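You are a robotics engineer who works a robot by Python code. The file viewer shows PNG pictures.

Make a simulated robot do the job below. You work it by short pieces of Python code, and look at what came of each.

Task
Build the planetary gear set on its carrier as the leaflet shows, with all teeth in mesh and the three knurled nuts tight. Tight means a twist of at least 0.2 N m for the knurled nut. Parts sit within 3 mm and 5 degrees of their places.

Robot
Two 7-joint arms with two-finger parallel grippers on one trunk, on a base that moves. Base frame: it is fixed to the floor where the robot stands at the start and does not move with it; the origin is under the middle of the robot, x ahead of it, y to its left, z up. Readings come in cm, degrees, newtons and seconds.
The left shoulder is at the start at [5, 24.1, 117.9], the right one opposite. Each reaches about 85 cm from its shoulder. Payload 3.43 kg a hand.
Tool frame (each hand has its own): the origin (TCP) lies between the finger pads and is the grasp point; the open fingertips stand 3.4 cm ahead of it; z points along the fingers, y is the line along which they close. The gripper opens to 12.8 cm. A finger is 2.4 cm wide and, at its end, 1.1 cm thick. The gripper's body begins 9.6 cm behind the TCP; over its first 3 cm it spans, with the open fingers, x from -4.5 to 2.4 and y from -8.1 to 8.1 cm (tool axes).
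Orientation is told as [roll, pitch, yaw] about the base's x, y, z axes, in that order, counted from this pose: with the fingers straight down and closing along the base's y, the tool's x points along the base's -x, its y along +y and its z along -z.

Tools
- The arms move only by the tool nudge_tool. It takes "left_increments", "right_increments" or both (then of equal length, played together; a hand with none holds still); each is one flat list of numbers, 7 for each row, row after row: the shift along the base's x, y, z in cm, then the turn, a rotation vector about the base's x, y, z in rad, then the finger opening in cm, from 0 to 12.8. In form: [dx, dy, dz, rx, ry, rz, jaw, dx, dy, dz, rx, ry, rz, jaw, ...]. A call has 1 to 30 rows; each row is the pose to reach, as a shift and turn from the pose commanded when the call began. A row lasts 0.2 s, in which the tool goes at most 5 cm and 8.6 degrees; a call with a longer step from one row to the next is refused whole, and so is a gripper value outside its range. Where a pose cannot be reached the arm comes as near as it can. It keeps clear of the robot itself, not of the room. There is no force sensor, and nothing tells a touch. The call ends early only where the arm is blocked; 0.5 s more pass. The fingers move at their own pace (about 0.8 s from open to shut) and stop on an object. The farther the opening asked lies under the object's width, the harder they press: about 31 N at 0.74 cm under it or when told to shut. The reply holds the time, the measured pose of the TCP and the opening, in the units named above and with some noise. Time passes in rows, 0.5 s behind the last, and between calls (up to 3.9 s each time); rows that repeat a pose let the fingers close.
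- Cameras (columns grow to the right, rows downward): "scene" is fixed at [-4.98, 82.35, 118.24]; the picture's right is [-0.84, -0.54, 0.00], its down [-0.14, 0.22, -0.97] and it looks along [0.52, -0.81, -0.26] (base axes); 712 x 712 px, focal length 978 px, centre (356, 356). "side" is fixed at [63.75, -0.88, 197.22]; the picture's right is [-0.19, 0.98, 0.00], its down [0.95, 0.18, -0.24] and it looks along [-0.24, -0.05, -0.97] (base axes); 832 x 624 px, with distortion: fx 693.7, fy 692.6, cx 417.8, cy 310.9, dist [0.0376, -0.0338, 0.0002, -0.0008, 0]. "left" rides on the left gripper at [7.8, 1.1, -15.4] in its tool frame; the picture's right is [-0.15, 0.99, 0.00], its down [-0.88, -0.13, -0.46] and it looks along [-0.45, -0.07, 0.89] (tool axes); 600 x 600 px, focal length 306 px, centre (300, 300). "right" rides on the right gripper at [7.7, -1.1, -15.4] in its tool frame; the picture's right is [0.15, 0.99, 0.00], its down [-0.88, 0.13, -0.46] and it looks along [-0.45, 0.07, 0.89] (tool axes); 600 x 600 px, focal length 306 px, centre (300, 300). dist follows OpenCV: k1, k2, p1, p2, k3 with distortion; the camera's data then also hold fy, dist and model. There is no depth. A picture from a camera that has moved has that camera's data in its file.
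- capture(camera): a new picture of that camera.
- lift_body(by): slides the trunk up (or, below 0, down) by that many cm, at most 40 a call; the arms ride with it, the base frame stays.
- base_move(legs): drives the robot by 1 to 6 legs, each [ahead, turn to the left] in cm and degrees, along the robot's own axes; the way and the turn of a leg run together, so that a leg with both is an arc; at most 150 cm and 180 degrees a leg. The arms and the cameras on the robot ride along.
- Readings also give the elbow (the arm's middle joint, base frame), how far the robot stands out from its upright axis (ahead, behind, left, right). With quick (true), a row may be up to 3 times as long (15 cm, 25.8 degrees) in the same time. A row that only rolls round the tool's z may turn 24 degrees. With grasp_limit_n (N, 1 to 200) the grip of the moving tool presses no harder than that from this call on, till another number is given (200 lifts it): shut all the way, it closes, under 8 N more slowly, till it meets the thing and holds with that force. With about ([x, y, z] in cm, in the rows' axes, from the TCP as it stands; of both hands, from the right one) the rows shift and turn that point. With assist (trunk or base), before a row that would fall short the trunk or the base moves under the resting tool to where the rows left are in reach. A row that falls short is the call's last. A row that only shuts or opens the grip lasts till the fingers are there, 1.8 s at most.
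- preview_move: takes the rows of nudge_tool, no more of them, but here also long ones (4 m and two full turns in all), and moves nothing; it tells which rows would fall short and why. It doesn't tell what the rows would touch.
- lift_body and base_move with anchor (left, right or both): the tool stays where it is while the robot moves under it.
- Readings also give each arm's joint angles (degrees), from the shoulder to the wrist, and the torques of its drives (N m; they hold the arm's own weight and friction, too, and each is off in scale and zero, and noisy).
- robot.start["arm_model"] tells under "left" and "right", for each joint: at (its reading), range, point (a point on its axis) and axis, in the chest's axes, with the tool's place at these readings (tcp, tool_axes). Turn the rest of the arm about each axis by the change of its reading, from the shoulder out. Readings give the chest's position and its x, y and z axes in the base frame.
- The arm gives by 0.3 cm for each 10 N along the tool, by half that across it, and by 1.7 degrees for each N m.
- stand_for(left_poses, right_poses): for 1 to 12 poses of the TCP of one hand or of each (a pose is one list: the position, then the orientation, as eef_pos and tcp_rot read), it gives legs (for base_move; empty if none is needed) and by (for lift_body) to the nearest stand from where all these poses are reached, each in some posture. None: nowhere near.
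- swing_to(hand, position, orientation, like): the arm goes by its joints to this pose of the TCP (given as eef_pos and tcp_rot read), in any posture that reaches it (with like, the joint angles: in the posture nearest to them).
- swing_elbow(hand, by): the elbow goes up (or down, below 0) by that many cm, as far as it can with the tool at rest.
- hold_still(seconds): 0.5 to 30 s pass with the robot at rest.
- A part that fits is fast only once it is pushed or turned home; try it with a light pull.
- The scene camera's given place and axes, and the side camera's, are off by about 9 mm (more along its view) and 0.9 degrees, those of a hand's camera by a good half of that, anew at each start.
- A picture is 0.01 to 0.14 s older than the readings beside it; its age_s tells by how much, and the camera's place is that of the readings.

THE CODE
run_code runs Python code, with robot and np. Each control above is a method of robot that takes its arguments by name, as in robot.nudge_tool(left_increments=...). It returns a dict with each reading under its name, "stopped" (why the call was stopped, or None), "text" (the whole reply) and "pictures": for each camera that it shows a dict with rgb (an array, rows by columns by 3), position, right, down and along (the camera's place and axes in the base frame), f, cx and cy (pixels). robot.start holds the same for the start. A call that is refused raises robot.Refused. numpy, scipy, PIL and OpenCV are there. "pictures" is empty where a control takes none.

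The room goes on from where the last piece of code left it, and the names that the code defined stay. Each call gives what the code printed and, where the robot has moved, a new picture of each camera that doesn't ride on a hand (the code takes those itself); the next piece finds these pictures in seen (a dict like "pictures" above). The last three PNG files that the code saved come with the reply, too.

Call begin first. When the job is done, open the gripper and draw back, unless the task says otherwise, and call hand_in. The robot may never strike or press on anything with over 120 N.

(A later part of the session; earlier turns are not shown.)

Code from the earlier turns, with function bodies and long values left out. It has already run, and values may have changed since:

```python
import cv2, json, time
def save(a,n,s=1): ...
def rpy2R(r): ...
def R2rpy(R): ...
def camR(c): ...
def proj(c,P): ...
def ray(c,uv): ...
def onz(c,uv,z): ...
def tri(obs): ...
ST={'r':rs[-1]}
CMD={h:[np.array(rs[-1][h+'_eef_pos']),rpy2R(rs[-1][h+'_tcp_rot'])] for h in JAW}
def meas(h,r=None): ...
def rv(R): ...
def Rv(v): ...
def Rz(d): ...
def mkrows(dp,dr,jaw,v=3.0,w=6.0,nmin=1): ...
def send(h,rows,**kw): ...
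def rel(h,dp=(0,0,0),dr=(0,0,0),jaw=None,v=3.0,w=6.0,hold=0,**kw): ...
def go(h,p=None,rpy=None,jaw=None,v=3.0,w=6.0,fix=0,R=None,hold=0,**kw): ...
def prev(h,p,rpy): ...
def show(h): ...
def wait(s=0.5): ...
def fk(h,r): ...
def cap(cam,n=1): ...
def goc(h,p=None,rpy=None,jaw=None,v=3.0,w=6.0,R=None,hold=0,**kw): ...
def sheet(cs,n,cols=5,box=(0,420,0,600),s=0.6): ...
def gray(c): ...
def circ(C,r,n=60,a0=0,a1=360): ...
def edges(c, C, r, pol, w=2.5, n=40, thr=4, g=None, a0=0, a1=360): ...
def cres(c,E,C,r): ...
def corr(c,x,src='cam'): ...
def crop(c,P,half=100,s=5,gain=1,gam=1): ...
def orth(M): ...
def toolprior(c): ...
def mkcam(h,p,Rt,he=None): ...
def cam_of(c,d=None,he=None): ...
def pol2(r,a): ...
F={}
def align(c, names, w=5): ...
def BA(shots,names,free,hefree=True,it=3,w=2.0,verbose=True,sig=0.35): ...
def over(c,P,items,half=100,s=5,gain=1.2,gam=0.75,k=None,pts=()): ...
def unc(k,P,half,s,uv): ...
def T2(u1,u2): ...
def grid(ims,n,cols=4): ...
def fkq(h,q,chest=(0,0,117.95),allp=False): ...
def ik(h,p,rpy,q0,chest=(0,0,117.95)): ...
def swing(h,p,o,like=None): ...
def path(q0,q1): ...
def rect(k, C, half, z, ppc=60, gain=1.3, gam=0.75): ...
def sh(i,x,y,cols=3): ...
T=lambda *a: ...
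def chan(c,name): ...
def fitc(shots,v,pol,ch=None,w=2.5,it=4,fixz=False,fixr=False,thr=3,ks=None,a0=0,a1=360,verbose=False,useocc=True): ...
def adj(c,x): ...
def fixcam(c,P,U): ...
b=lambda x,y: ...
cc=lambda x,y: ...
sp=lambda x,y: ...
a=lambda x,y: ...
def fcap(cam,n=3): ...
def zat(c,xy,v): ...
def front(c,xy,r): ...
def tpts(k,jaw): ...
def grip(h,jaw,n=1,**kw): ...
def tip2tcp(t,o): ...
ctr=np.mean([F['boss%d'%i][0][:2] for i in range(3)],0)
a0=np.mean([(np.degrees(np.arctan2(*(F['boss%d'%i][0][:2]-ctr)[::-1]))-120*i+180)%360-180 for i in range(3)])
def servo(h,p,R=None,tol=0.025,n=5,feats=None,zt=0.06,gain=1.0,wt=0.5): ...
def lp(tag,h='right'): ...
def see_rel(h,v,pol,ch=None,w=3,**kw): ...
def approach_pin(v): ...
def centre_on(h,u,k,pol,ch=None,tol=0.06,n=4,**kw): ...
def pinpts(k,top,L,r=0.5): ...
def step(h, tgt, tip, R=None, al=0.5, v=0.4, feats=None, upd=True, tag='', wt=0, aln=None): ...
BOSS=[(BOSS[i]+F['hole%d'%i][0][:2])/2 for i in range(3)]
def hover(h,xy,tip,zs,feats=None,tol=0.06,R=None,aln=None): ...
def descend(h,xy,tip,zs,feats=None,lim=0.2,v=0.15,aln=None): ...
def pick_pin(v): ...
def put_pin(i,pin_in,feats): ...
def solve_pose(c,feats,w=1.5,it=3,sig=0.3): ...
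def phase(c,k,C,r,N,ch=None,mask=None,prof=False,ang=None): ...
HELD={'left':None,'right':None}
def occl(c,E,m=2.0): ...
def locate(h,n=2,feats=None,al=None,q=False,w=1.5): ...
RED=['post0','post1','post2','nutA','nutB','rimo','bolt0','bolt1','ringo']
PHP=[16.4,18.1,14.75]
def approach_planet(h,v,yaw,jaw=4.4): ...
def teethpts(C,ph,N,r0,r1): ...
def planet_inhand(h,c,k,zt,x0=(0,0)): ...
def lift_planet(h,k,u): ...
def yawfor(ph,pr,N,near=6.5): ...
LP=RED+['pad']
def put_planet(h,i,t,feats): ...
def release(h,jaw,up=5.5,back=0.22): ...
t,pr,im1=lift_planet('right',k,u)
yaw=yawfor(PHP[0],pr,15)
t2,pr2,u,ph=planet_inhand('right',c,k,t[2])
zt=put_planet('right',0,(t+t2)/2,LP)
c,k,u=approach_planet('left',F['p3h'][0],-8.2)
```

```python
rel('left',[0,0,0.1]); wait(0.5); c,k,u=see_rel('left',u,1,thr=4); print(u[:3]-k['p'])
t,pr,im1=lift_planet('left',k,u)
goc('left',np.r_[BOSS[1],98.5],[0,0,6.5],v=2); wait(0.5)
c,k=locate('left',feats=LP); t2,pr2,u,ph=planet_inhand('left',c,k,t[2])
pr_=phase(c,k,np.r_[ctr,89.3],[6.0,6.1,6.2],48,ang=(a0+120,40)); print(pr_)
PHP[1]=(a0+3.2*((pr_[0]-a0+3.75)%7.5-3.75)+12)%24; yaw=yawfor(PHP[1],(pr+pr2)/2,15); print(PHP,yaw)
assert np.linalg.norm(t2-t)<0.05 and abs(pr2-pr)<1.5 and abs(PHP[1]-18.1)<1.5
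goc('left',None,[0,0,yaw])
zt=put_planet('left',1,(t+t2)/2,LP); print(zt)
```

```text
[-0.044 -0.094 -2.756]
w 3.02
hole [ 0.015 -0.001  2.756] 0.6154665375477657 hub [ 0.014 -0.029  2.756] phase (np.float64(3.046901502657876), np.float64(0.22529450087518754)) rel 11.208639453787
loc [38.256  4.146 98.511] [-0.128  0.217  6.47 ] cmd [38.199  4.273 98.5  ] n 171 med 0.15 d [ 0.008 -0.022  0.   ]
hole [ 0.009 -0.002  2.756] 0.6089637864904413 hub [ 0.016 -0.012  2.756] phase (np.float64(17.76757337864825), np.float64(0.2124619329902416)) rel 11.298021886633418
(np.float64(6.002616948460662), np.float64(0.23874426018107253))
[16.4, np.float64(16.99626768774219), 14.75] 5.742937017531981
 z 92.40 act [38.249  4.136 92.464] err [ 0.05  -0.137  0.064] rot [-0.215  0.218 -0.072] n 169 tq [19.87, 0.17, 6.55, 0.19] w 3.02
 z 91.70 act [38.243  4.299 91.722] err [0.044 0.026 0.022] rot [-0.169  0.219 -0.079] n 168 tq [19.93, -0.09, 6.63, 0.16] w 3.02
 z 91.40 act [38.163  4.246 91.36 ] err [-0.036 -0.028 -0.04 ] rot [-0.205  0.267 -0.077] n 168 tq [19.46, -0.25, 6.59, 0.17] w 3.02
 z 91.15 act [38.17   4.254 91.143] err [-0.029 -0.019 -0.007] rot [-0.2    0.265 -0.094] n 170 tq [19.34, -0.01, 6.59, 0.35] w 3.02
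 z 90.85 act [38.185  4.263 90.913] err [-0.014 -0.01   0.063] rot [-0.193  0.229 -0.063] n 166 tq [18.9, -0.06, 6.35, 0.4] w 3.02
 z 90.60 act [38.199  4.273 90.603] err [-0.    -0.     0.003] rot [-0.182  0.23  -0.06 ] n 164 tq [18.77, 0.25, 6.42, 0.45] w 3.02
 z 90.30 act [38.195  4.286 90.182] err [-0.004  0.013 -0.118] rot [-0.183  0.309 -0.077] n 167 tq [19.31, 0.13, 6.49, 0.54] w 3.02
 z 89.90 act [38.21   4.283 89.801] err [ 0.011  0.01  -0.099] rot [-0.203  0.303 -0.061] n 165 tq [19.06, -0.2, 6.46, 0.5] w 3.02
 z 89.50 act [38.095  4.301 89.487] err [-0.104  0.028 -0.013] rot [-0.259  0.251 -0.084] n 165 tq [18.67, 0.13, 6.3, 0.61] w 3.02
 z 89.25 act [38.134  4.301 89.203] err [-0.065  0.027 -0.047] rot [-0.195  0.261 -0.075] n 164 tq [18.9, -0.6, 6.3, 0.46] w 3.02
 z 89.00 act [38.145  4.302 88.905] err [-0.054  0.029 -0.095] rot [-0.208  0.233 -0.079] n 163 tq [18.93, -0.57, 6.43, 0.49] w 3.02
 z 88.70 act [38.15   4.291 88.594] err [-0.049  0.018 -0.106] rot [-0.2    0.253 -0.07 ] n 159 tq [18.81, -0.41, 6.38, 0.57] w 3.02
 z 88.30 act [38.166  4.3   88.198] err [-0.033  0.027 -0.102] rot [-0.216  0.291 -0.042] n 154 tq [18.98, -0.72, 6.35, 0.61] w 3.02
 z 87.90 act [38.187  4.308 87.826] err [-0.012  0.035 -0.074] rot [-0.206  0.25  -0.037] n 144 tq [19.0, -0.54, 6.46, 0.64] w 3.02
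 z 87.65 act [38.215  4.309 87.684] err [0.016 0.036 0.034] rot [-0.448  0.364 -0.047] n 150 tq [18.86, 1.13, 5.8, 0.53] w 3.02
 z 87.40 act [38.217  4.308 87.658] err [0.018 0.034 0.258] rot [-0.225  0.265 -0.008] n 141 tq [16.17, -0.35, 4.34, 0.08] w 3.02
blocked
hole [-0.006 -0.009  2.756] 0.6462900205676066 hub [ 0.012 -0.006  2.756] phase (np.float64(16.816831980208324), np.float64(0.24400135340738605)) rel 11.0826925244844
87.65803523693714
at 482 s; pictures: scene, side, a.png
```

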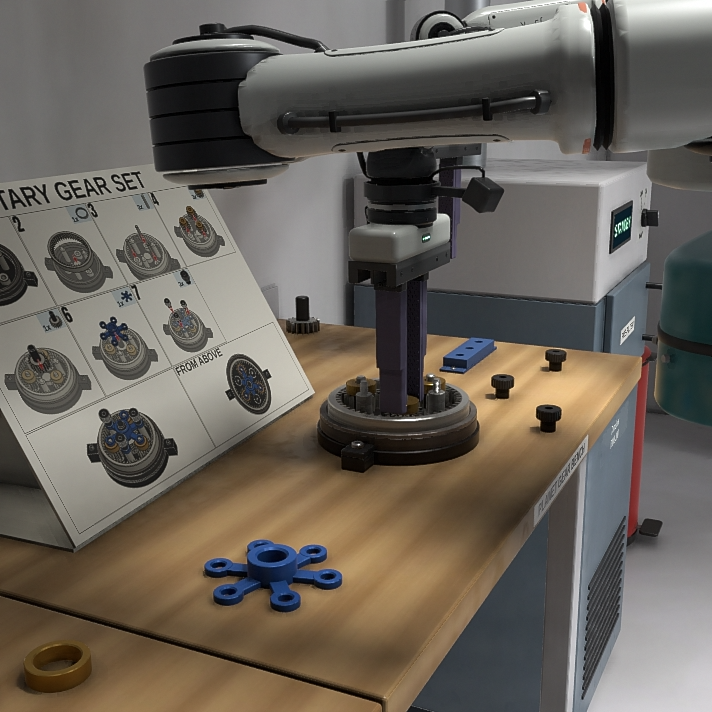

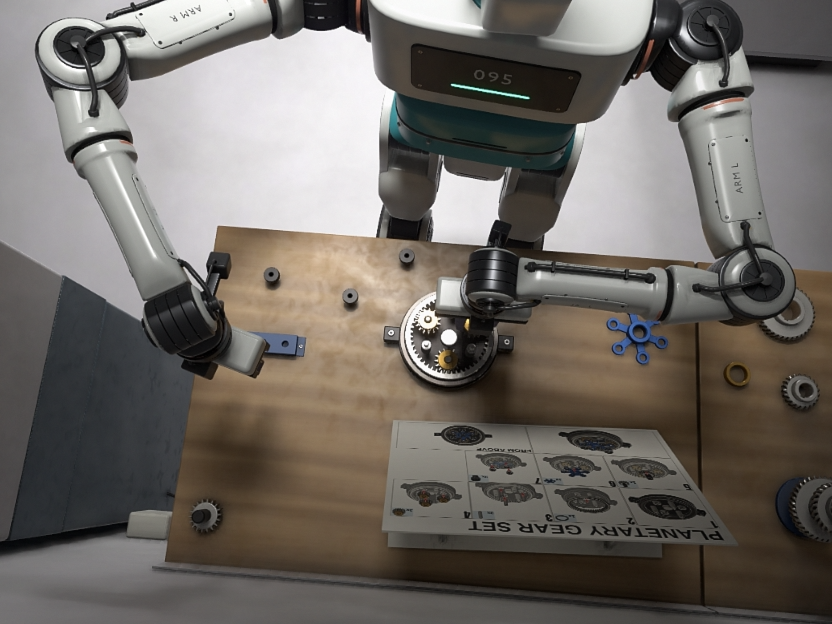

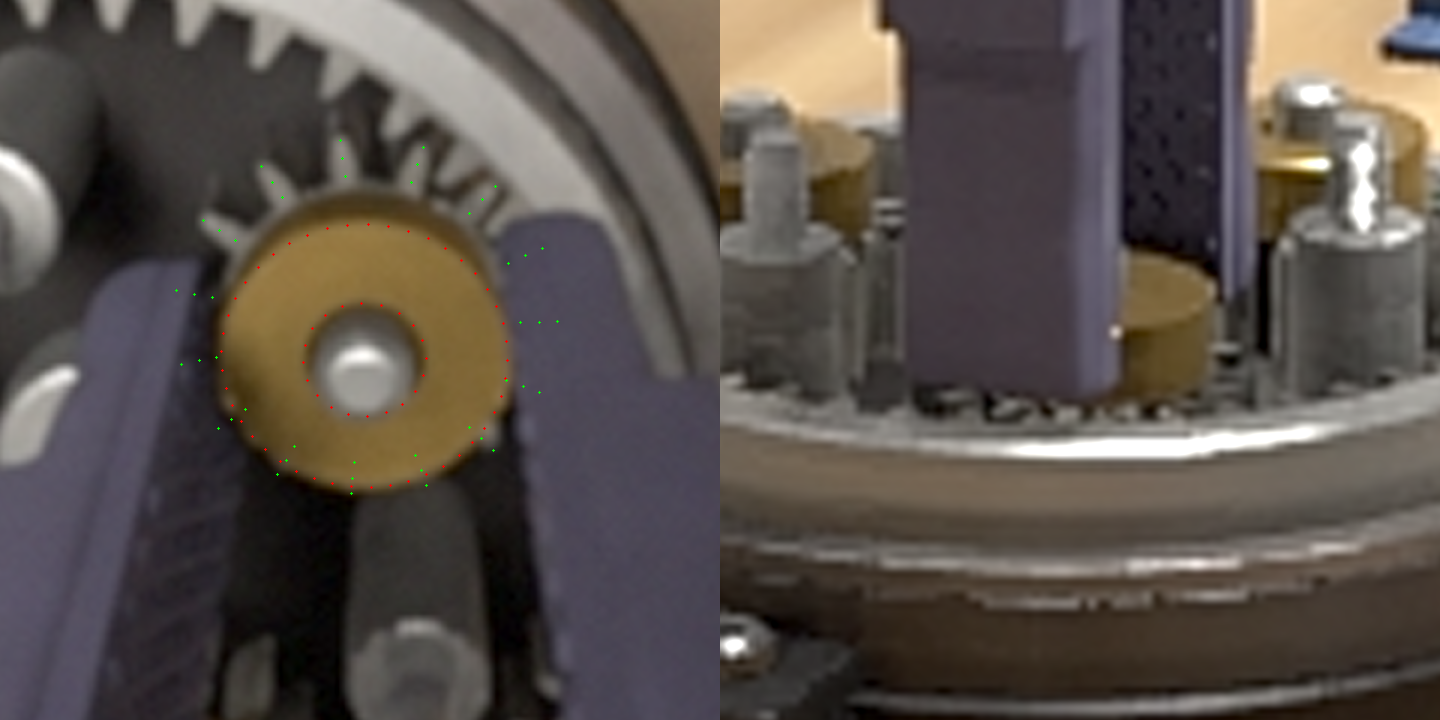

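```python
release('left',3.6,back=0.22); show('left')
def planets_state(c,k):
    out=[]
    for i in range(3):
        u=fitc([c],np.r_[BOSS[i],90.2,0.63],1,'yb',w=1.5,fixz=True,fixr=True)
        u=fitc([c],np.r_[BOSS[i],90.2,1.52],-1,'yb',w=1.5,fixz=True,fixr=True)
        out.append(np.r_[u[:2]-BOSS[i],phase(c,k,np.r_[BOSS[i],89.22],[1.75,1.85],15,ang=(a0+120*i+180,100))])
    return np.array(out)
ims=[]
for p,o in [([47,1,98],[0,0,6]),([41,-5,98],[0,0,-84])]:
    goc('left',p,o,jaw=12); wait(0.5); c,k=locate('left',feats=LP); print(planets_state(c,k)); ims.append(rect(k,ctr,8.2,89.25,55))
grid(ims,'a.png',2)
goc('left',[36,15,102],[0,0,0]); goc('left',[30,38,103],[0,0,0],jaw=5); show('left'); show('right')
cs=fcap('scene',6); sd=fcap('side',3)
im,(x0,y0,s_)=crop(cs,[74.8,-30.7,87.5],32,10,1.3,0.7)
for z in np.arange(85,92,0.5):
    u=(proj(cs,[74.8,-30.7,z])-[x0,y0])*s_; cv2.line(im,(0,int(u[1])),(640 if z%1==0 else 30,int(u[1])),(255,0,0),1); cv2.putText(im,'%.1f'%z,(0,int(u[1])),0,0.5,(255,255,255))
save(im,'b.png')
for pit in (-20,-25,-30): print(pit,prev('right',[73.3,-30.5,91.5],[0,pit,-8]))
```

```text
left [38.43, 4.38, 98.31] [-0.1, 0.3, 5.7] w 3.61 q [89.8, 22.5, -86.5, 108.5, 91.1, -93.2, 91.8] elb [34.47, 34.09, 120.17] chest [-0.06, -0.0, 120.19]
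loc [47.052  0.998 97.964] [0.035 0.389 5.786] cmd [47.  1. 98.] n 260 med 0.11 d [ 0.031 -0.013  0.016]
[[-0.025 -0.032 17.288  0.263]
 [ 0.014  0.052 17.387  0.321]
 [ 0.005 -0.036 14.954  0.341]]
loc [41.05  -4.862 98.012] [ -0.227   0.261 -84.146] cmd [41. -5. 98.] n 242 med 0.18 d [ 0.046 -0.041  0.036]
[[-0.019 -0.04  17.442  0.288]
 [ 0.003  0.032 17.203  0.322]
 [ 0.002 -0.032 14.814  0.295]]
left [30.08, 37.77, 103.02] [-0.1, 0.2, -0.1] w 4.96 q [92.3, 91.2, -77.7, 130.1, 99.7, -101.3, 39.8] elb [6.17, 55.01, 120.32] chest [0.07, 0.02, 119.98]
right [51.92, -28.12, 100.99] [0.2, 0.0, -10.2] w 4.0 q [112.4, 44.6, -115.2, 86.3, -73.5, 82.1, -132.7] elb [26.86, -44.57, 128.16] chest [0.07, 0.02, 119.98]
-20 every row is in reach
-25 every row is in reach
-30 every row is in reach
at 497 s; pictures: scene, side, a.png, b.png
```

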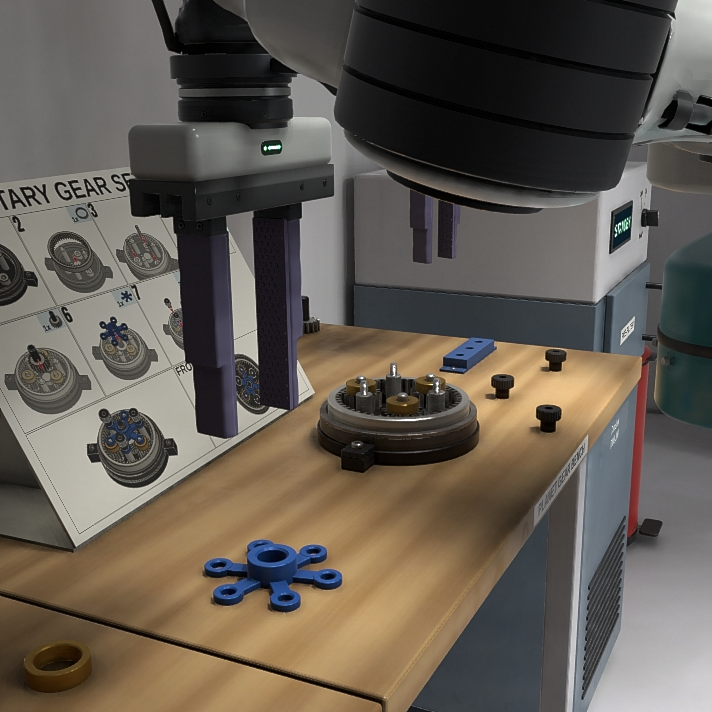

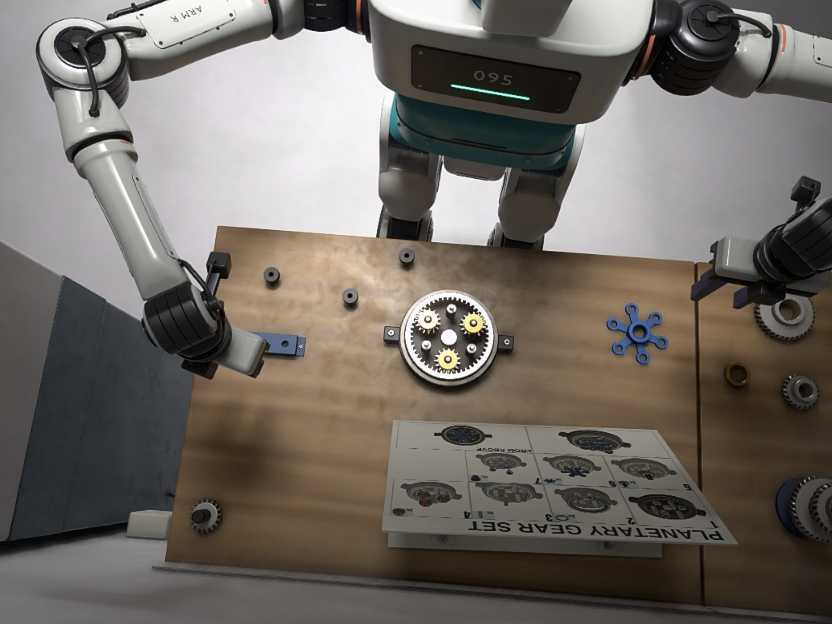

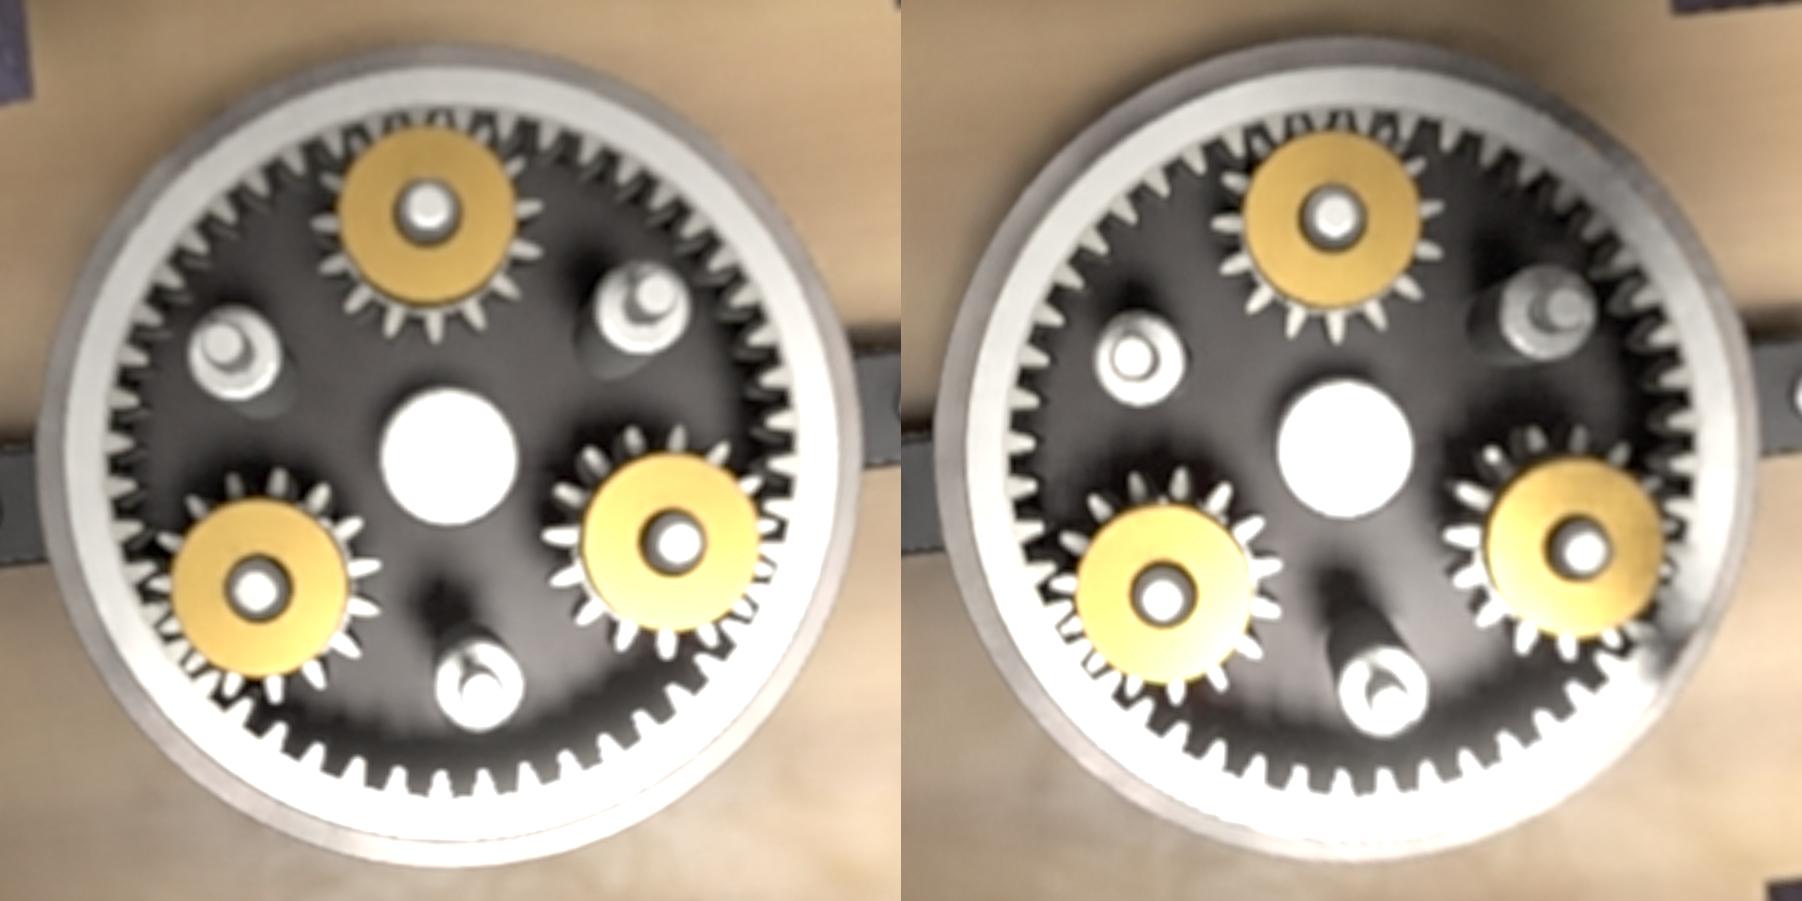

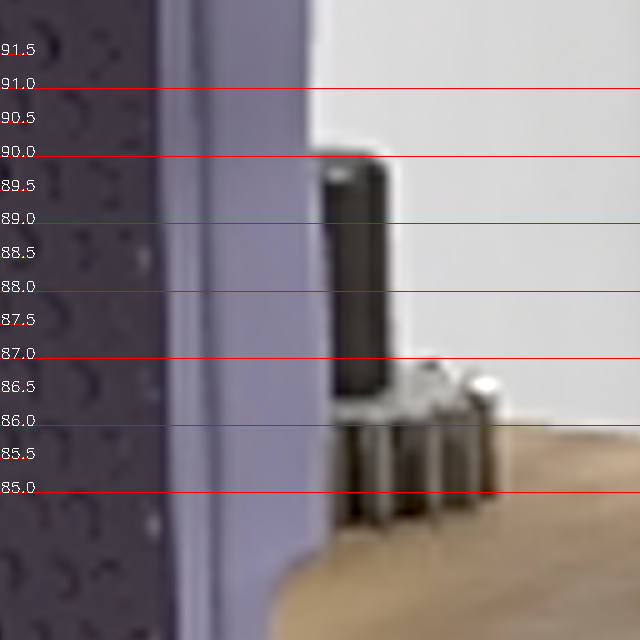

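```python
o=[0,-25,-8]; Ro=rpy2R(o)
sun=fitc([sd],[74.5,-30.6,86.6,1.93],-1,w=3,fixz=True,verbose=True)
print(onz(sd,[199.3,516.3],90.0))
goc('right',[62,-29,99],o,jaw=5,v=2.5)
goc('right',np.r_[74.5,-30.6,93.2]-Ro[:,2]*2.3,v=1.5); wait(0.5); show('right')
c=cap('right',3); k=cam_of(c)
u=fitc([c],sun,-1,w=3,fixz=True,verbose=True)
save(over(c,u[:3],[u,np.r_[u[:3],0.9],np.r_[u[:2],90,0.85]],60,7,1.8),'a.png')
```

```text
[ 74.745 -30.669  86.6     1.937] n 50 med 0.13
[ 74.65  -30.497  90.   ]
right [73.62, -30.48, 95.3] [0.0, -25.0, -7.8] w 5.01 q [92.8, 22.4, -109.9, 37.7, -84.0, 57.7, -154.6] elb [34.48, -34.31, 120.97] chest [0.04, 0.04, 120.05]
[ 74.718 -30.747  86.6     1.962] n 45 med 0.08
at 501 s; pictures: scene, side, a.png
```

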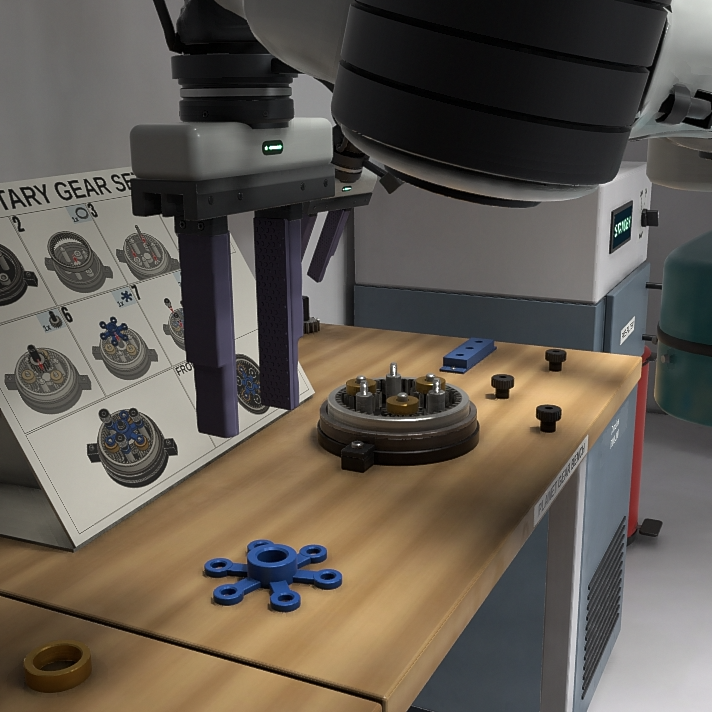

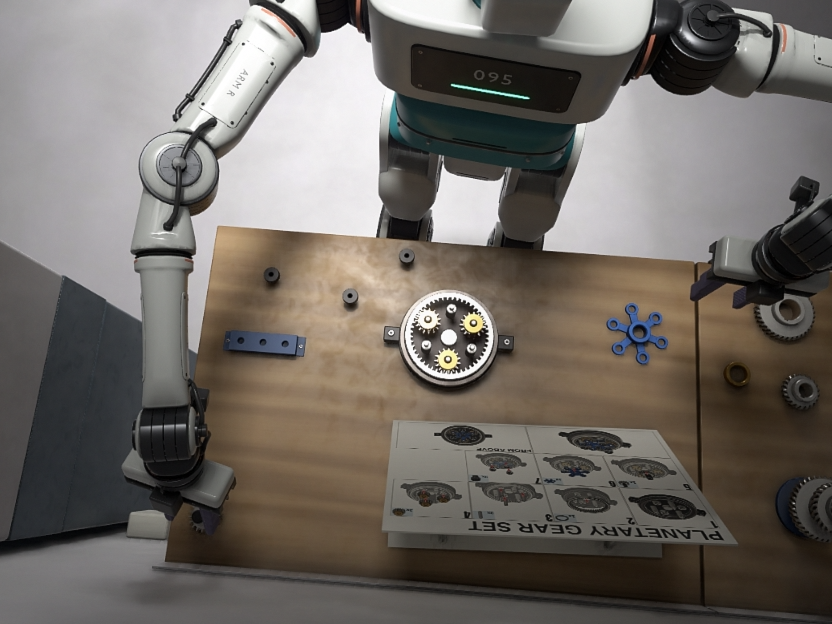

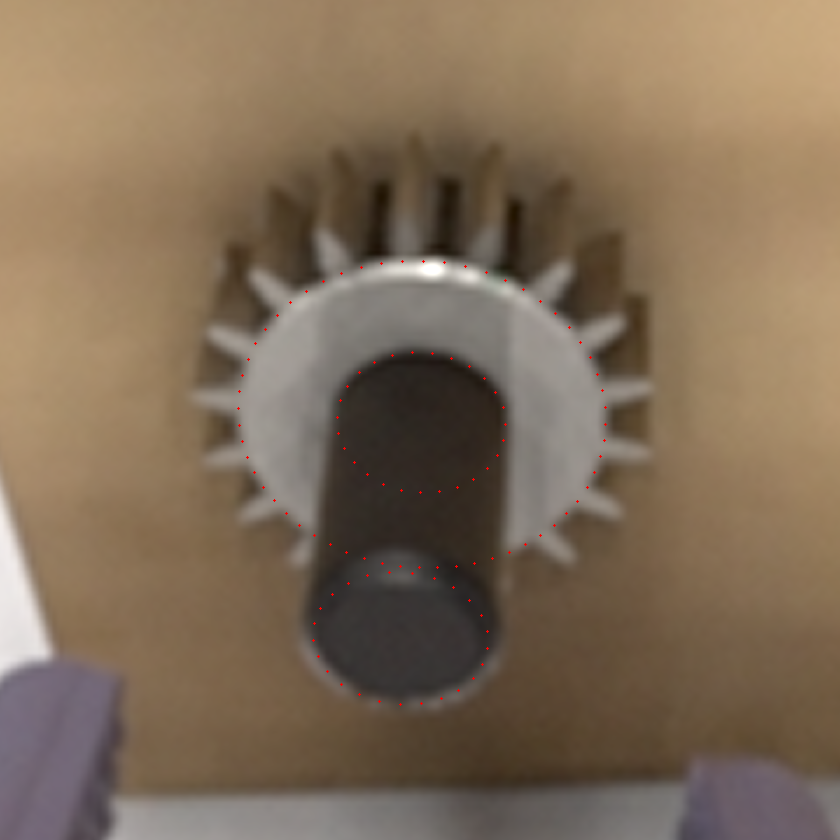

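```python
sun=np.r_[74.73,-30.72,86.6,1.96]
goc('right',np.r_[sun[:2],91.9]-Ro[:,2]*2.3,v=0.8); wait(0.5)
c,k,u=see_rel('right',sun,-1); print(u); assert np.linalg.norm(u[:2]-sun[:2])<0.25
goc('right',np.r_[sun[:2],88.8]-Ro[:,2]*2.3,v=0.6); wait(0.5)
c,k,u=see_rel('right',sun,-1); e=np.r_[u[:2],88.8]-(k['p']+k['R'][:,2]*2.3); print(u,e); assert np.linalg.norm(e)<0.35
if abs(e@Ro[:,1])>0.08: rel('right',Ro[:,1]*(e@Ro[:,1]))
im1=over(c,u[:3],[u,np.r_[u[:2],90,0.85]],60,6,1.8)
zpick=CMD['right'][0][2]
grip('right',2.4); grip('right',0.9); print(ST['r']['right_gripper_width'])
rel('right',[-0.3,0,1.2],v=0.4); rel('right',[-3,0,2],v=1); wait(0.5)
c=cap('right',2); k=cam_of(c); im2=crop(k,u[:3]+[-3.3,0,3.2],60,6,1.8,0.75)[0]
grid([im1,im2],'a.png',2)
goc('right',np.r_[np.r_[56,-20,0][:2]-Ro[:2,2]*2.3,zpick+3.2],v=2); show('right')
```

```text
[ 74.754 -30.672  86.6     1.96 ]
[ 74.752 -30.765  86.6     1.96 ] [-0.065 -0.101  0.051]
1.91
right [55.21, -19.82, 94.08] [0.1, -25.1, -7.9] w 1.91 q [107.4, 37.3, -121.6, 103.3, -107.4, 60.1, -99.7] elb [29.52, -41.43, 126.97] chest [0.06, 0.03, 120.06]
at 513 s; pictures: scene, side, a.png
```

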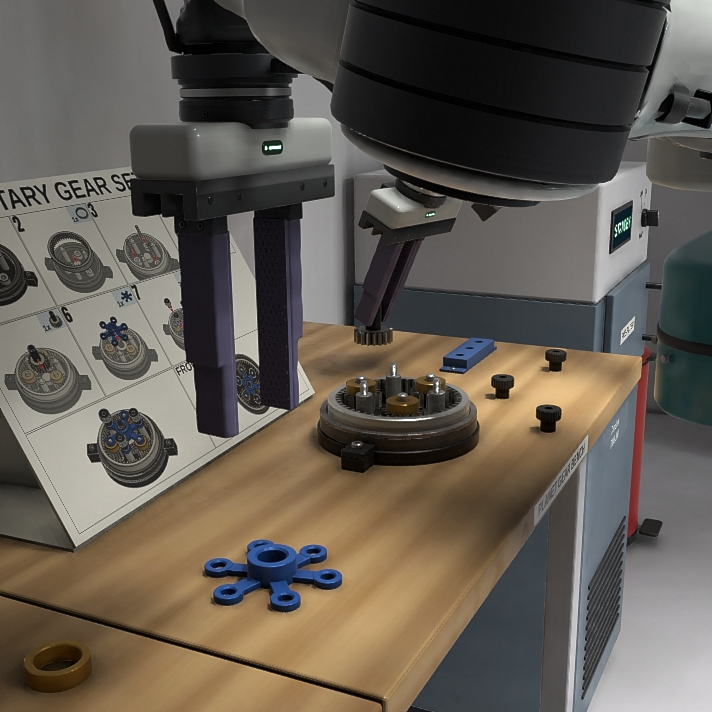

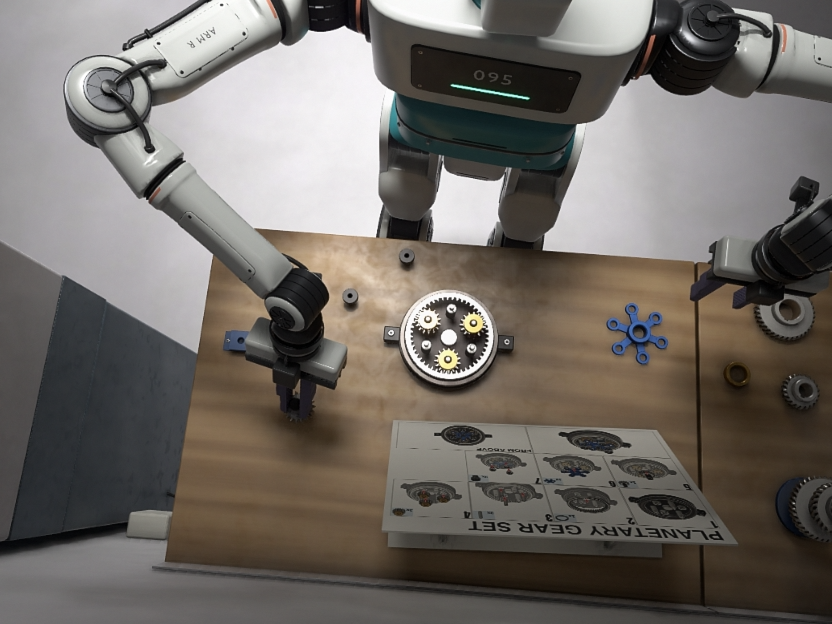

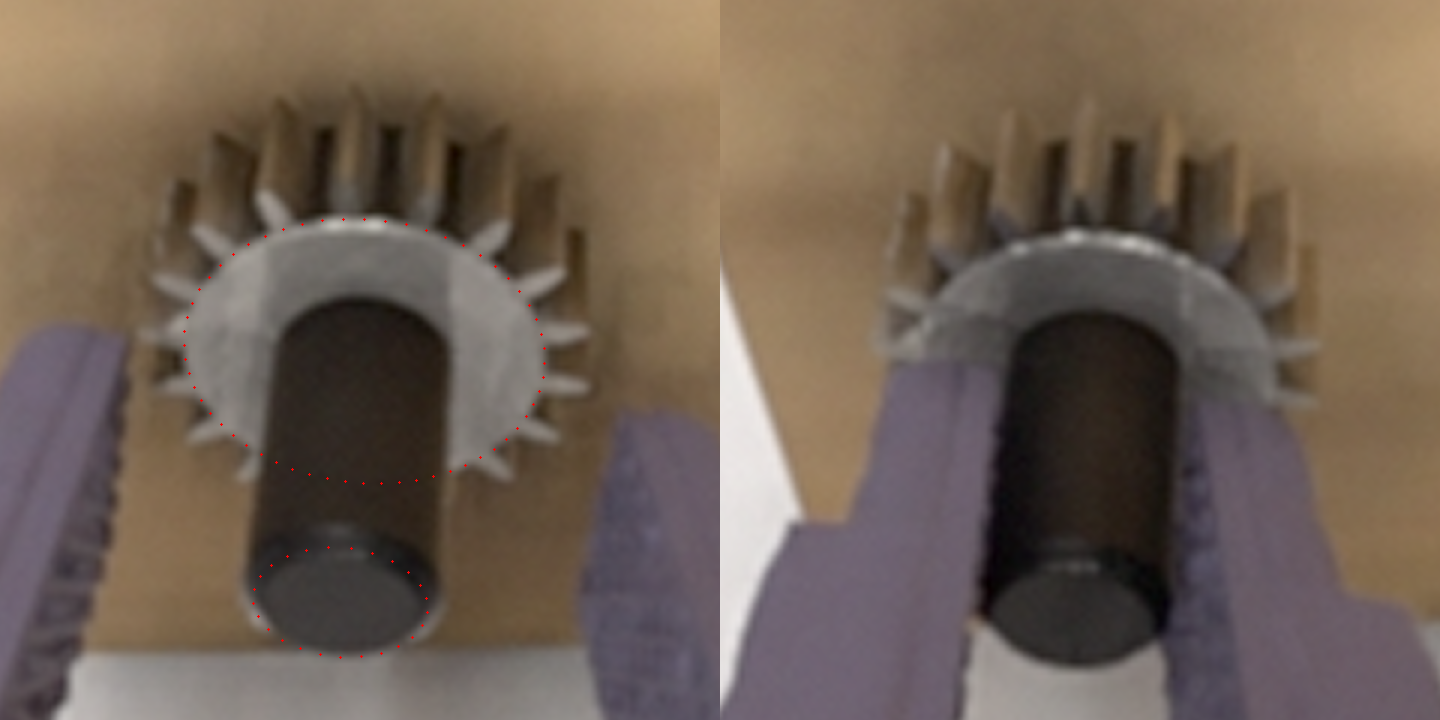

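```python
rel('right',[0,0,-2.7],v=0.8); rel('right',[0,0,-0.56],v=0.15); show('right'); print(CMD['right'][0])
grip('right',4.5); rel('right',[-0.5,0,5],v=1)
goc('right',[58.5,-20,96],[0,0,0],v=1.5); wait(0.5)
sun=np.r_[56,-20,86.6,1.96]
c=cap('right',3); k=cam_of(c); u=fitc([c],sun,-1,w=4,it=6,fixz=True,fixr=True,verbose=True); sun=u
ph=phase(c,k,u[:3],[2.1,2.2,2.3],18,ch='b'); print(ph)
im1=over(c,u[:3],[u,np.r_[u[:2],90,0.85]],50,7,1.6,pts=teethpts(u[:3],ph[0],18,2.05,2.45))
goc('right',np.r_[sun[:2],94.2],v=1); wait(0.5)
c=cap('right',3); k=cam_of(c); u=fitc([c],sun,-1,w=3,it=6,fixz=True,fixr=True,verbose=True)
ph=phase(c,k,u[:3],[2.1,2.2,2.3],18,ch='b'); print(ph)
grid([im1,over(c,u[:3],[u,np.r_[u[:2],90,0.85]],50,7,1.6,pts=teethpts(u[:3],ph[0],18,2.05,2.45))],'a.png',2)
```

```text
right [55.09, -19.89, 90.87] [0.0, -25.2, -8.0] w 1.91 q [103.7, 36.7, -122.8, 102.5, -111.8, 57.7, -97.1] elb [30.68, -41.36, 125.34] chest [0.04, 0.04, 120.07]
[ 55.037 -19.865  90.825]
[ 56.106 -19.99   86.6     1.96 ] n 47 med 0.40
(np.float64(4.063315837597392), np.float64(0.1576245101719459))
[ 56.054 -19.972  86.6     1.96 ] n 47 med 0.26
(np.float64(4.10017763401933), np.float64(0.13208554817157847))
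at 521 s; pictures: scene, side, a.png
```

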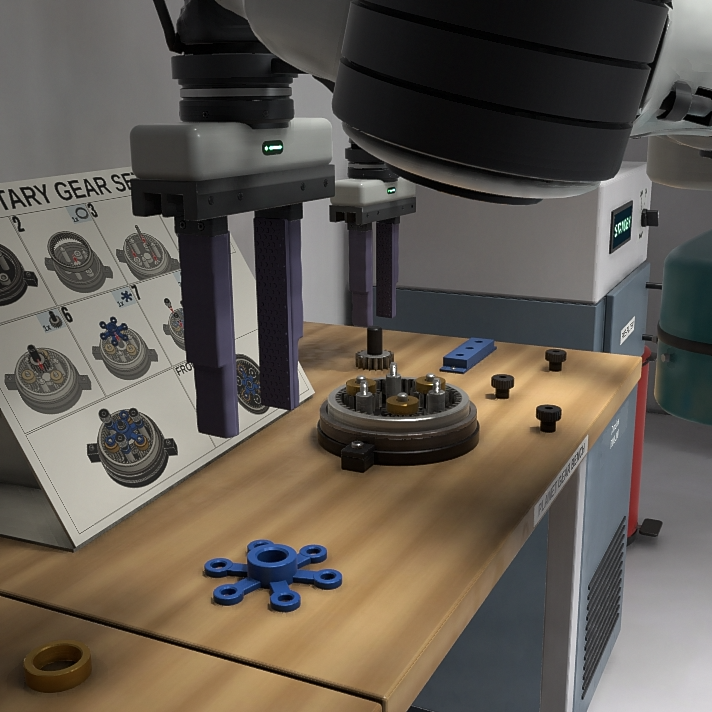

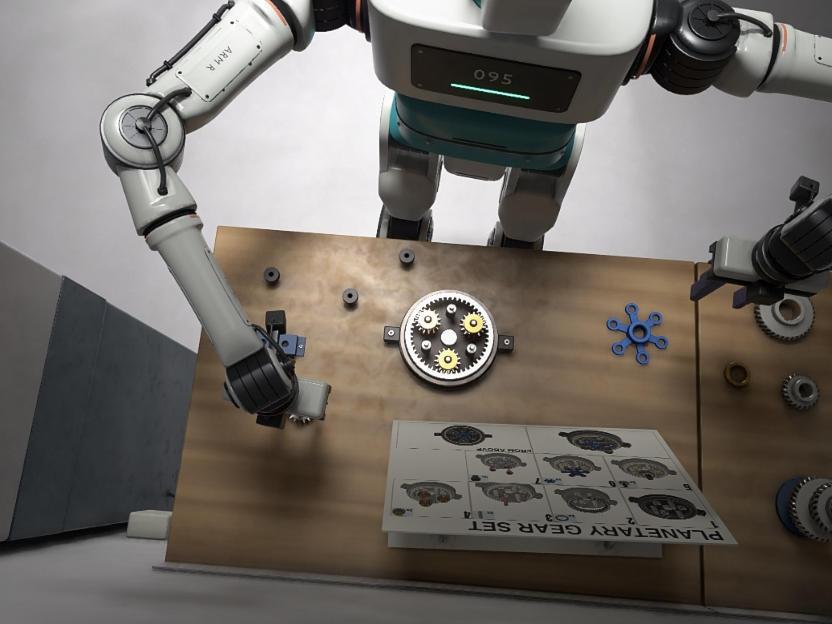

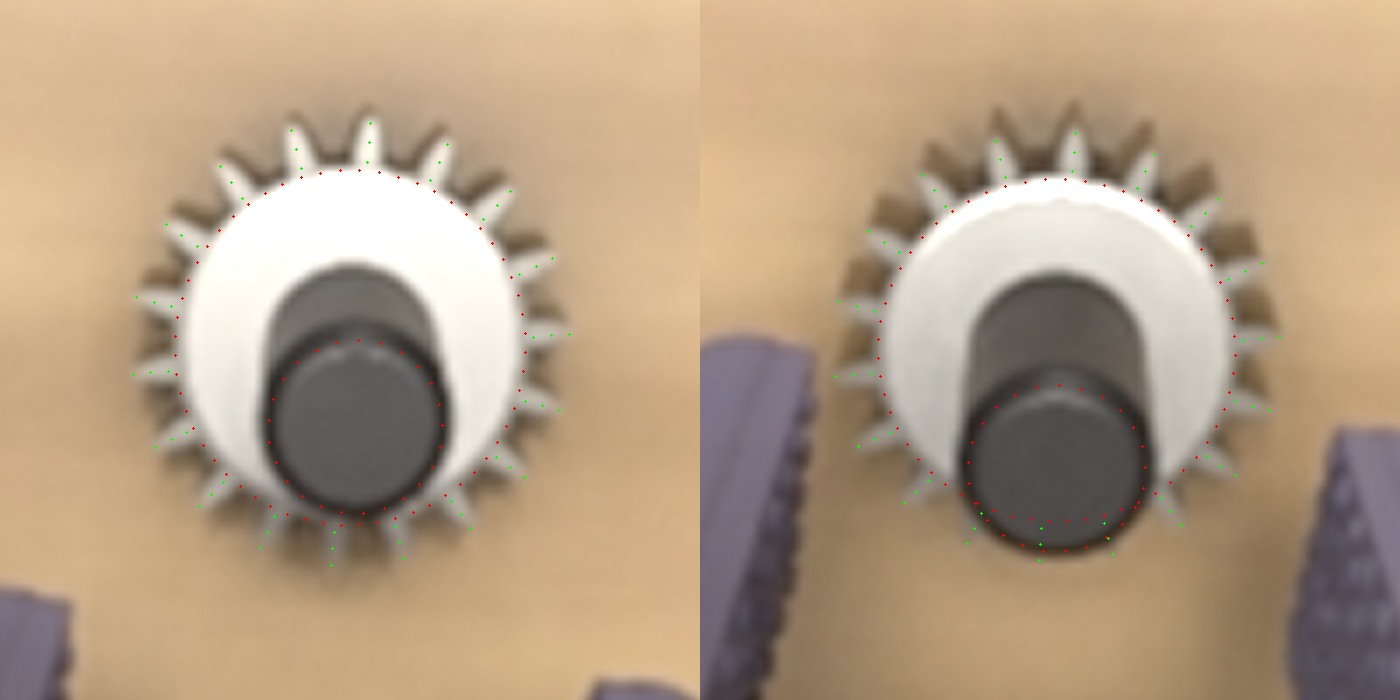

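```python
sun=np.r_[56.07,-19.98,86.62,1.96]
goc('right',np.r_[sun[:2],91.45],jaw=3.4,v=0.6); wait(0.5)
c,k,u=see_rel('right',sun,-1); print(u[:3]-k['p']); k,u=centre_on('right',u,k,-1,tol=0.08)
zs=k['p'][2]-86.62
grip('right',2.3); grip('right',0.9); print(ST['r']['right_gripper_width'])
rel('right',[0,0,1],v=0.4); rel('right',[0,0,6.5],v=1.5); wait(0.5)
def sun_inhand(c,k,zs):
    C=k['p']+k['R']@[0,0,zs]; y=R2rpy(k['R'])[2]
    u=fitc([c],np.r_[C,1.95],-1,w=2.5,fixz=True,fixr=True,a0=y+110,a1=y+250)
    b=fitc([c],np.r_[C,0.95],1,w=2.5,fixz=True,fixr=True,a0=y+100,a1=y+260)
    tp=fitc([c],np.r_[C+[0,0,3.4],0.8],-1,w=2,fixz=True,thr=2)
    ph=phase(c,k,b[:3],[2.1,2.2,2.3],18,ch='b',ang=(y+180,75))
    T_=lambda v:k['R'].T@(v[:3]-k['p'])
    print('root',T_(u),'base',T_(b),'top',T_(tp),tp[3],'ph',ph,'rel',(ph[0]-y)%20)
    return (T_(u)+T_(b))/2,(ph[0]-y)%20,over(c,b[:3],[u,b,tp],50,6,1.4,pts=teethpts(b[:3],ph[0],18,2.05,2.45))
c=cap('right',3); k=cam_of(c); t,pr,im1=sun_inhand(c,k,zs)
HELD['right']=[[np.r_[t-[0,0,3.4],1.0],np.r_[t,1.0]],[np.r_[t,2.5],np.r_[t+[0,0,1.6],2.5]]]
yaw=yawfor(18.4,pr,18); print(yaw)
goc('right',[46,-10,99.3],[0,0,yaw],v=2); goc('right',np.r_[ctr,99.3],v=2); wait(0.5)
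LS=RED
c,k=locate('right',feats=LS); t2,pr2,im2=sun_inhand(c,k,zs); cs=fcap('scene',4); C=k['p']+k['R']@t2
grid([im1,im2,over(cs,C,[np.r_[C,1.95],np.r_[C-[0,0,1.6],2.45]],30,10,1.3)],'a.png',3)
```

```text
[ 0.038  0.075 -4.86 ]
  rel [ 0.049  0.083 -4.779]
  rel [ 0.025 -0.072 -4.778]
1.94
root [0.052 0.007 4.778] base [0.064 0.018 4.778] top [0.095 0.017 1.378] 0.7721208995421153 ph (np.float64(4.351740727822591), np.float64(0.1572183924751671)) rel 4.367292319664547
14.032707680335452
loc [40.622  0.896 99.469] [ 0.028 -0.053 13.955] cmd [40.653  0.95  99.3  ] n 180 med 0.17 d [ 0.059 -0.012  0.008]
root [0.05  0.    4.778] base [0.063 0.019 4.778] top [0.107 0.011 1.378] 0.7584871084072534 ph (np.float64(18.49555930666619), np.float64(0.18437732221977293)) rel 4.540550624143007
at 534 s; pictures: scene, side, a.png
```

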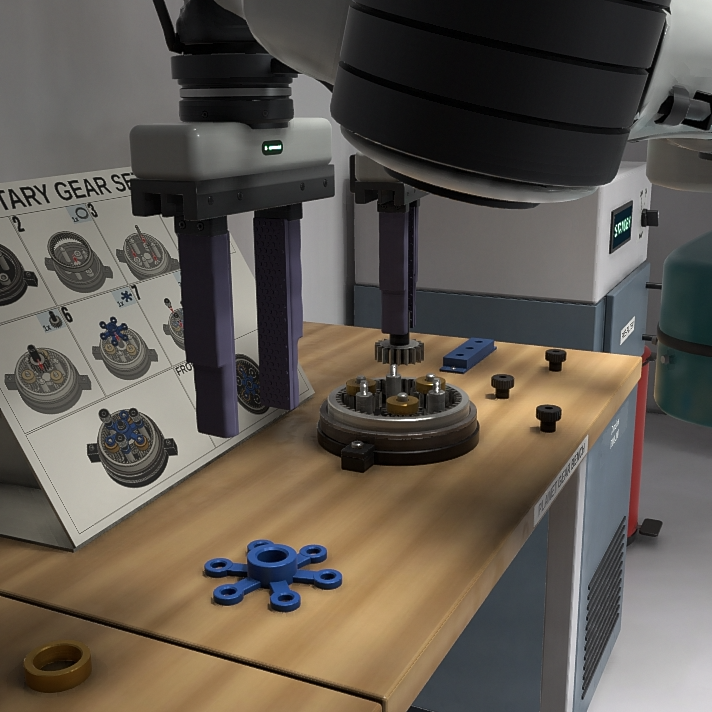

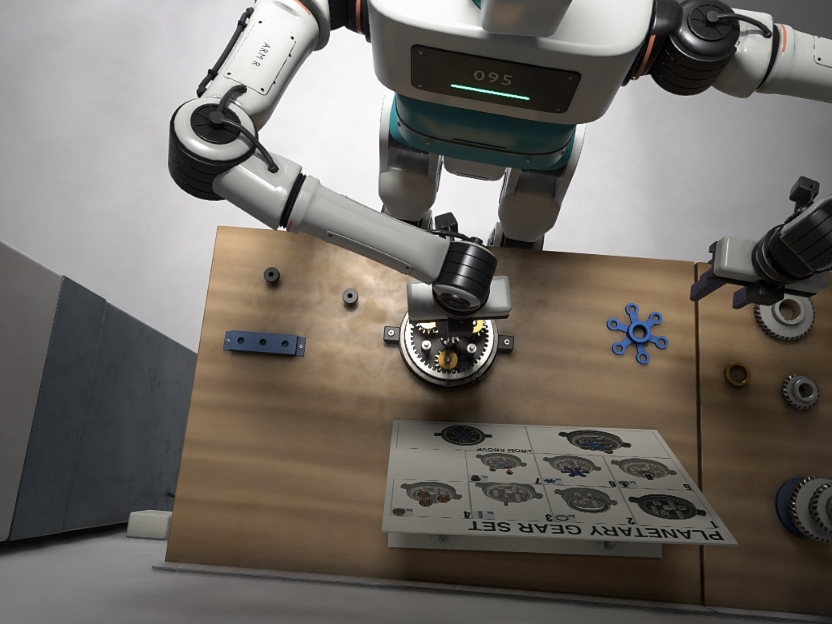

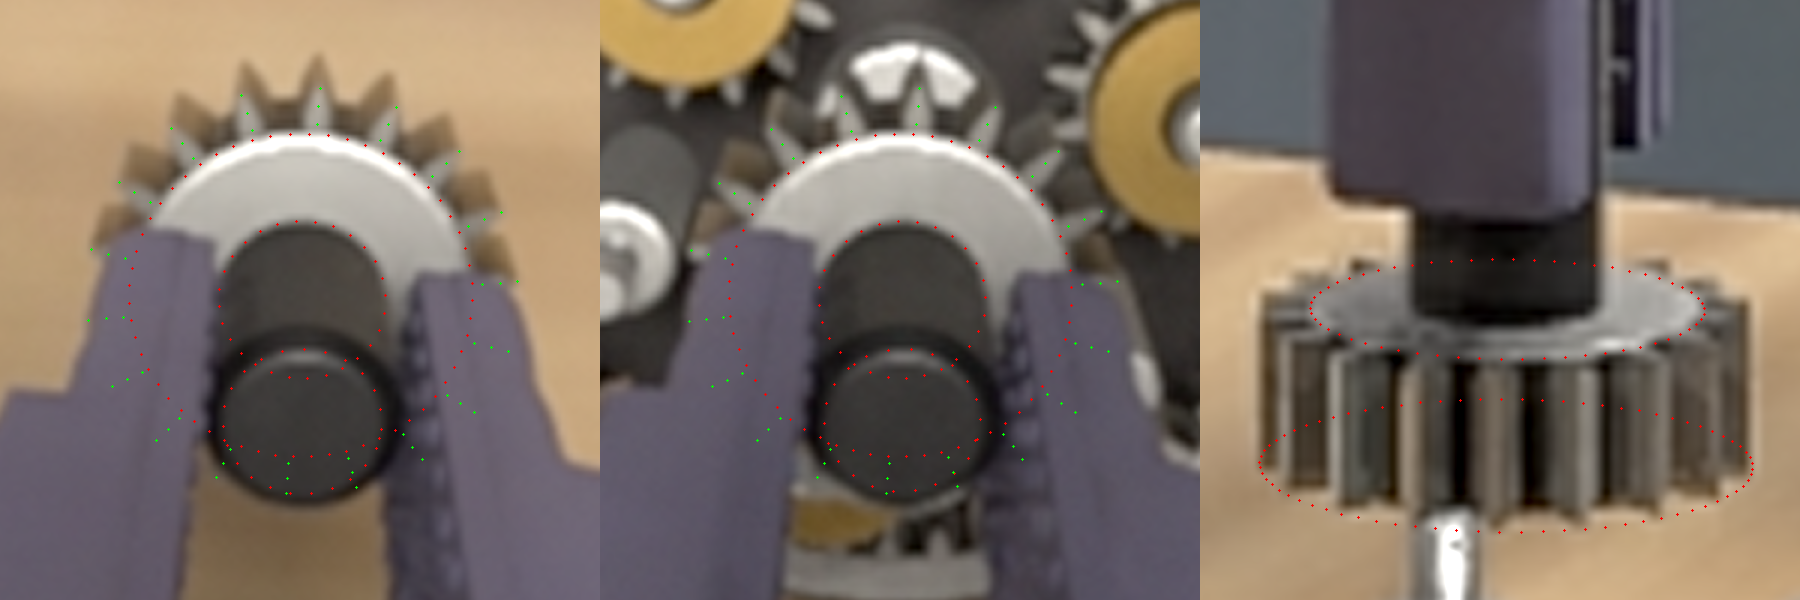

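```python
tip=(t+t2)/2+[0,0,1.58]
c,k,e=hover('right',ctr,tip,[91.8,91.1,90.7,90.45],LS,tol=0.05)
c,k,e=descend('right',ctr,tip,[90.15,89.85,89.6,89.35,89.1,88.85,88.5,88.1,87.8,87.55,87.35,87.2],LS,lim=0.2,v=0.15)
t3,pr3,im2=sun_inhand(c,k,zs); cs=fcap('scene',3); C=k['p']+k['R']@t3
grid([over(c,C,[],80,5,1.3),over(cs,C,[],50,8,1.3)],'a.png',2)
```

```text
z 91.80 act [40.604  0.872 91.832] err [-0.05  -0.078  0.032] rot [-0.005 -0.    -0.079] n 181 tq [13.75, 2.57, 5.37, -1.82] w 1.94
 z 91.10 act [40.664  1.01  91.125] err [0.011 0.06  0.025] rot [ 0.039  0.003 -0.086] n 176 tq [14.02, 1.48, 5.45, -1.56] w 1.94
 z 90.70 act [40.731  0.936 90.689] err [ 0.077 -0.014 -0.011] rot [ 0.004  0.018 -0.099] n 174 tq [14.06, 2.57, 5.49, -1.65] w 1.94
 z 90.45 act [40.663  0.872 90.392] err [ 0.009 -0.078 -0.058] rot [ 0.022  0.031 -0.112] n 175 tq [13.45, 1.39, 5.36, -1.61] w 1.94
 z 90.57 act [40.617  0.96  90.61 ] err [-0.036  0.01   0.04 ] rot [ 0.024 -0.011 -0.106] n 176 tq [13.85, 1.89, 5.41, -1.38] w 1.94
 z 90.15 act [40.699  0.87  90.077] err [ 0.045 -0.081 -0.073] rot [-0.011  0.065 -0.092] n 174 tq [13.57, 2.43, 5.43, -1.53] w 1.94
 z 89.85 act [40.65   0.987 89.713] err [-0.003  0.037 -0.137] rot [ 0.031  0.005 -0.105] n 174 tq [13.54, 1.42, 5.11, -1.73] w 1.94
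 z 89.60 act [40.666  0.99  89.469] err [ 0.012  0.04  -0.131] rot [ 0.065  0.016 -0.104] n 164 tq [13.81, 1.52, 5.23, -1.67] w 1.94
 z 89.35 act [40.679  0.99  89.367] err [0.025 0.039 0.017] rot [ 0.04  -0.006 -0.112] n 167 tq [13.45, 1.29, 5.14, -1.79] w 1.94
 z 89.10 act [40.701  0.99  89.097] err [ 0.048  0.039 -0.003] rot [ 0.016 -0.026 -0.09 ] n 170 tq [13.41, 1.55, 5.29, -1.44] w 1.94
 z 88.85 act [40.627  1.015 88.825] err [-0.027  0.064 -0.025] rot [ 0.054 -0.078 -0.129] n 167 tq [14.37, 2.2, 5.03, -0.95] w 1.94
 z 88.50 act [40.596  0.953 88.463] err [-0.058  0.003 -0.037] rot [-0.019  0.044 -0.095] n 169 tq [13.71, 1.23, 5.24, -1.51] w 1.94
 z 88.10 act [40.612  0.948 88.103] err [-0.041 -0.003  0.003] rot [ 0.007  0.021 -0.121] n 169 tq [13.89, 1.48, 5.08, -1.37] w 1.94
 z 87.80 act [40.621  0.957 87.807] err [-0.032  0.007  0.007] rot [ 0.028  0.014 -0.086] n 168 tq [13.67, 1.39, 5.27, -1.26] w 1.94
 z 87.55 act [40.575  0.92  87.606] err [-0.079 -0.03   0.056] rot [ 0.067 -0.074 -0.083] n 166 tq [12.85, 2.34, 4.78, -1.0] w 1.94
 z 87.35 act [40.574  0.921 87.604] err [-0.079 -0.029  0.254] rot [ 0.078  0.034 -0.096] n 166 tq [11.21, 0.37, 4.37, -0.98] w 1.94
blocked
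root [0.052 0.009 4.778] base [0.062 0.02  4.778] top [0.095 0.017 1.378] 0.770033035402179 ph (np.float64(18.016082703613307), np.float64(0.2438012576662301)) rel 4.079806814243147
at 547 s; pictures: scene, side, a.png
```

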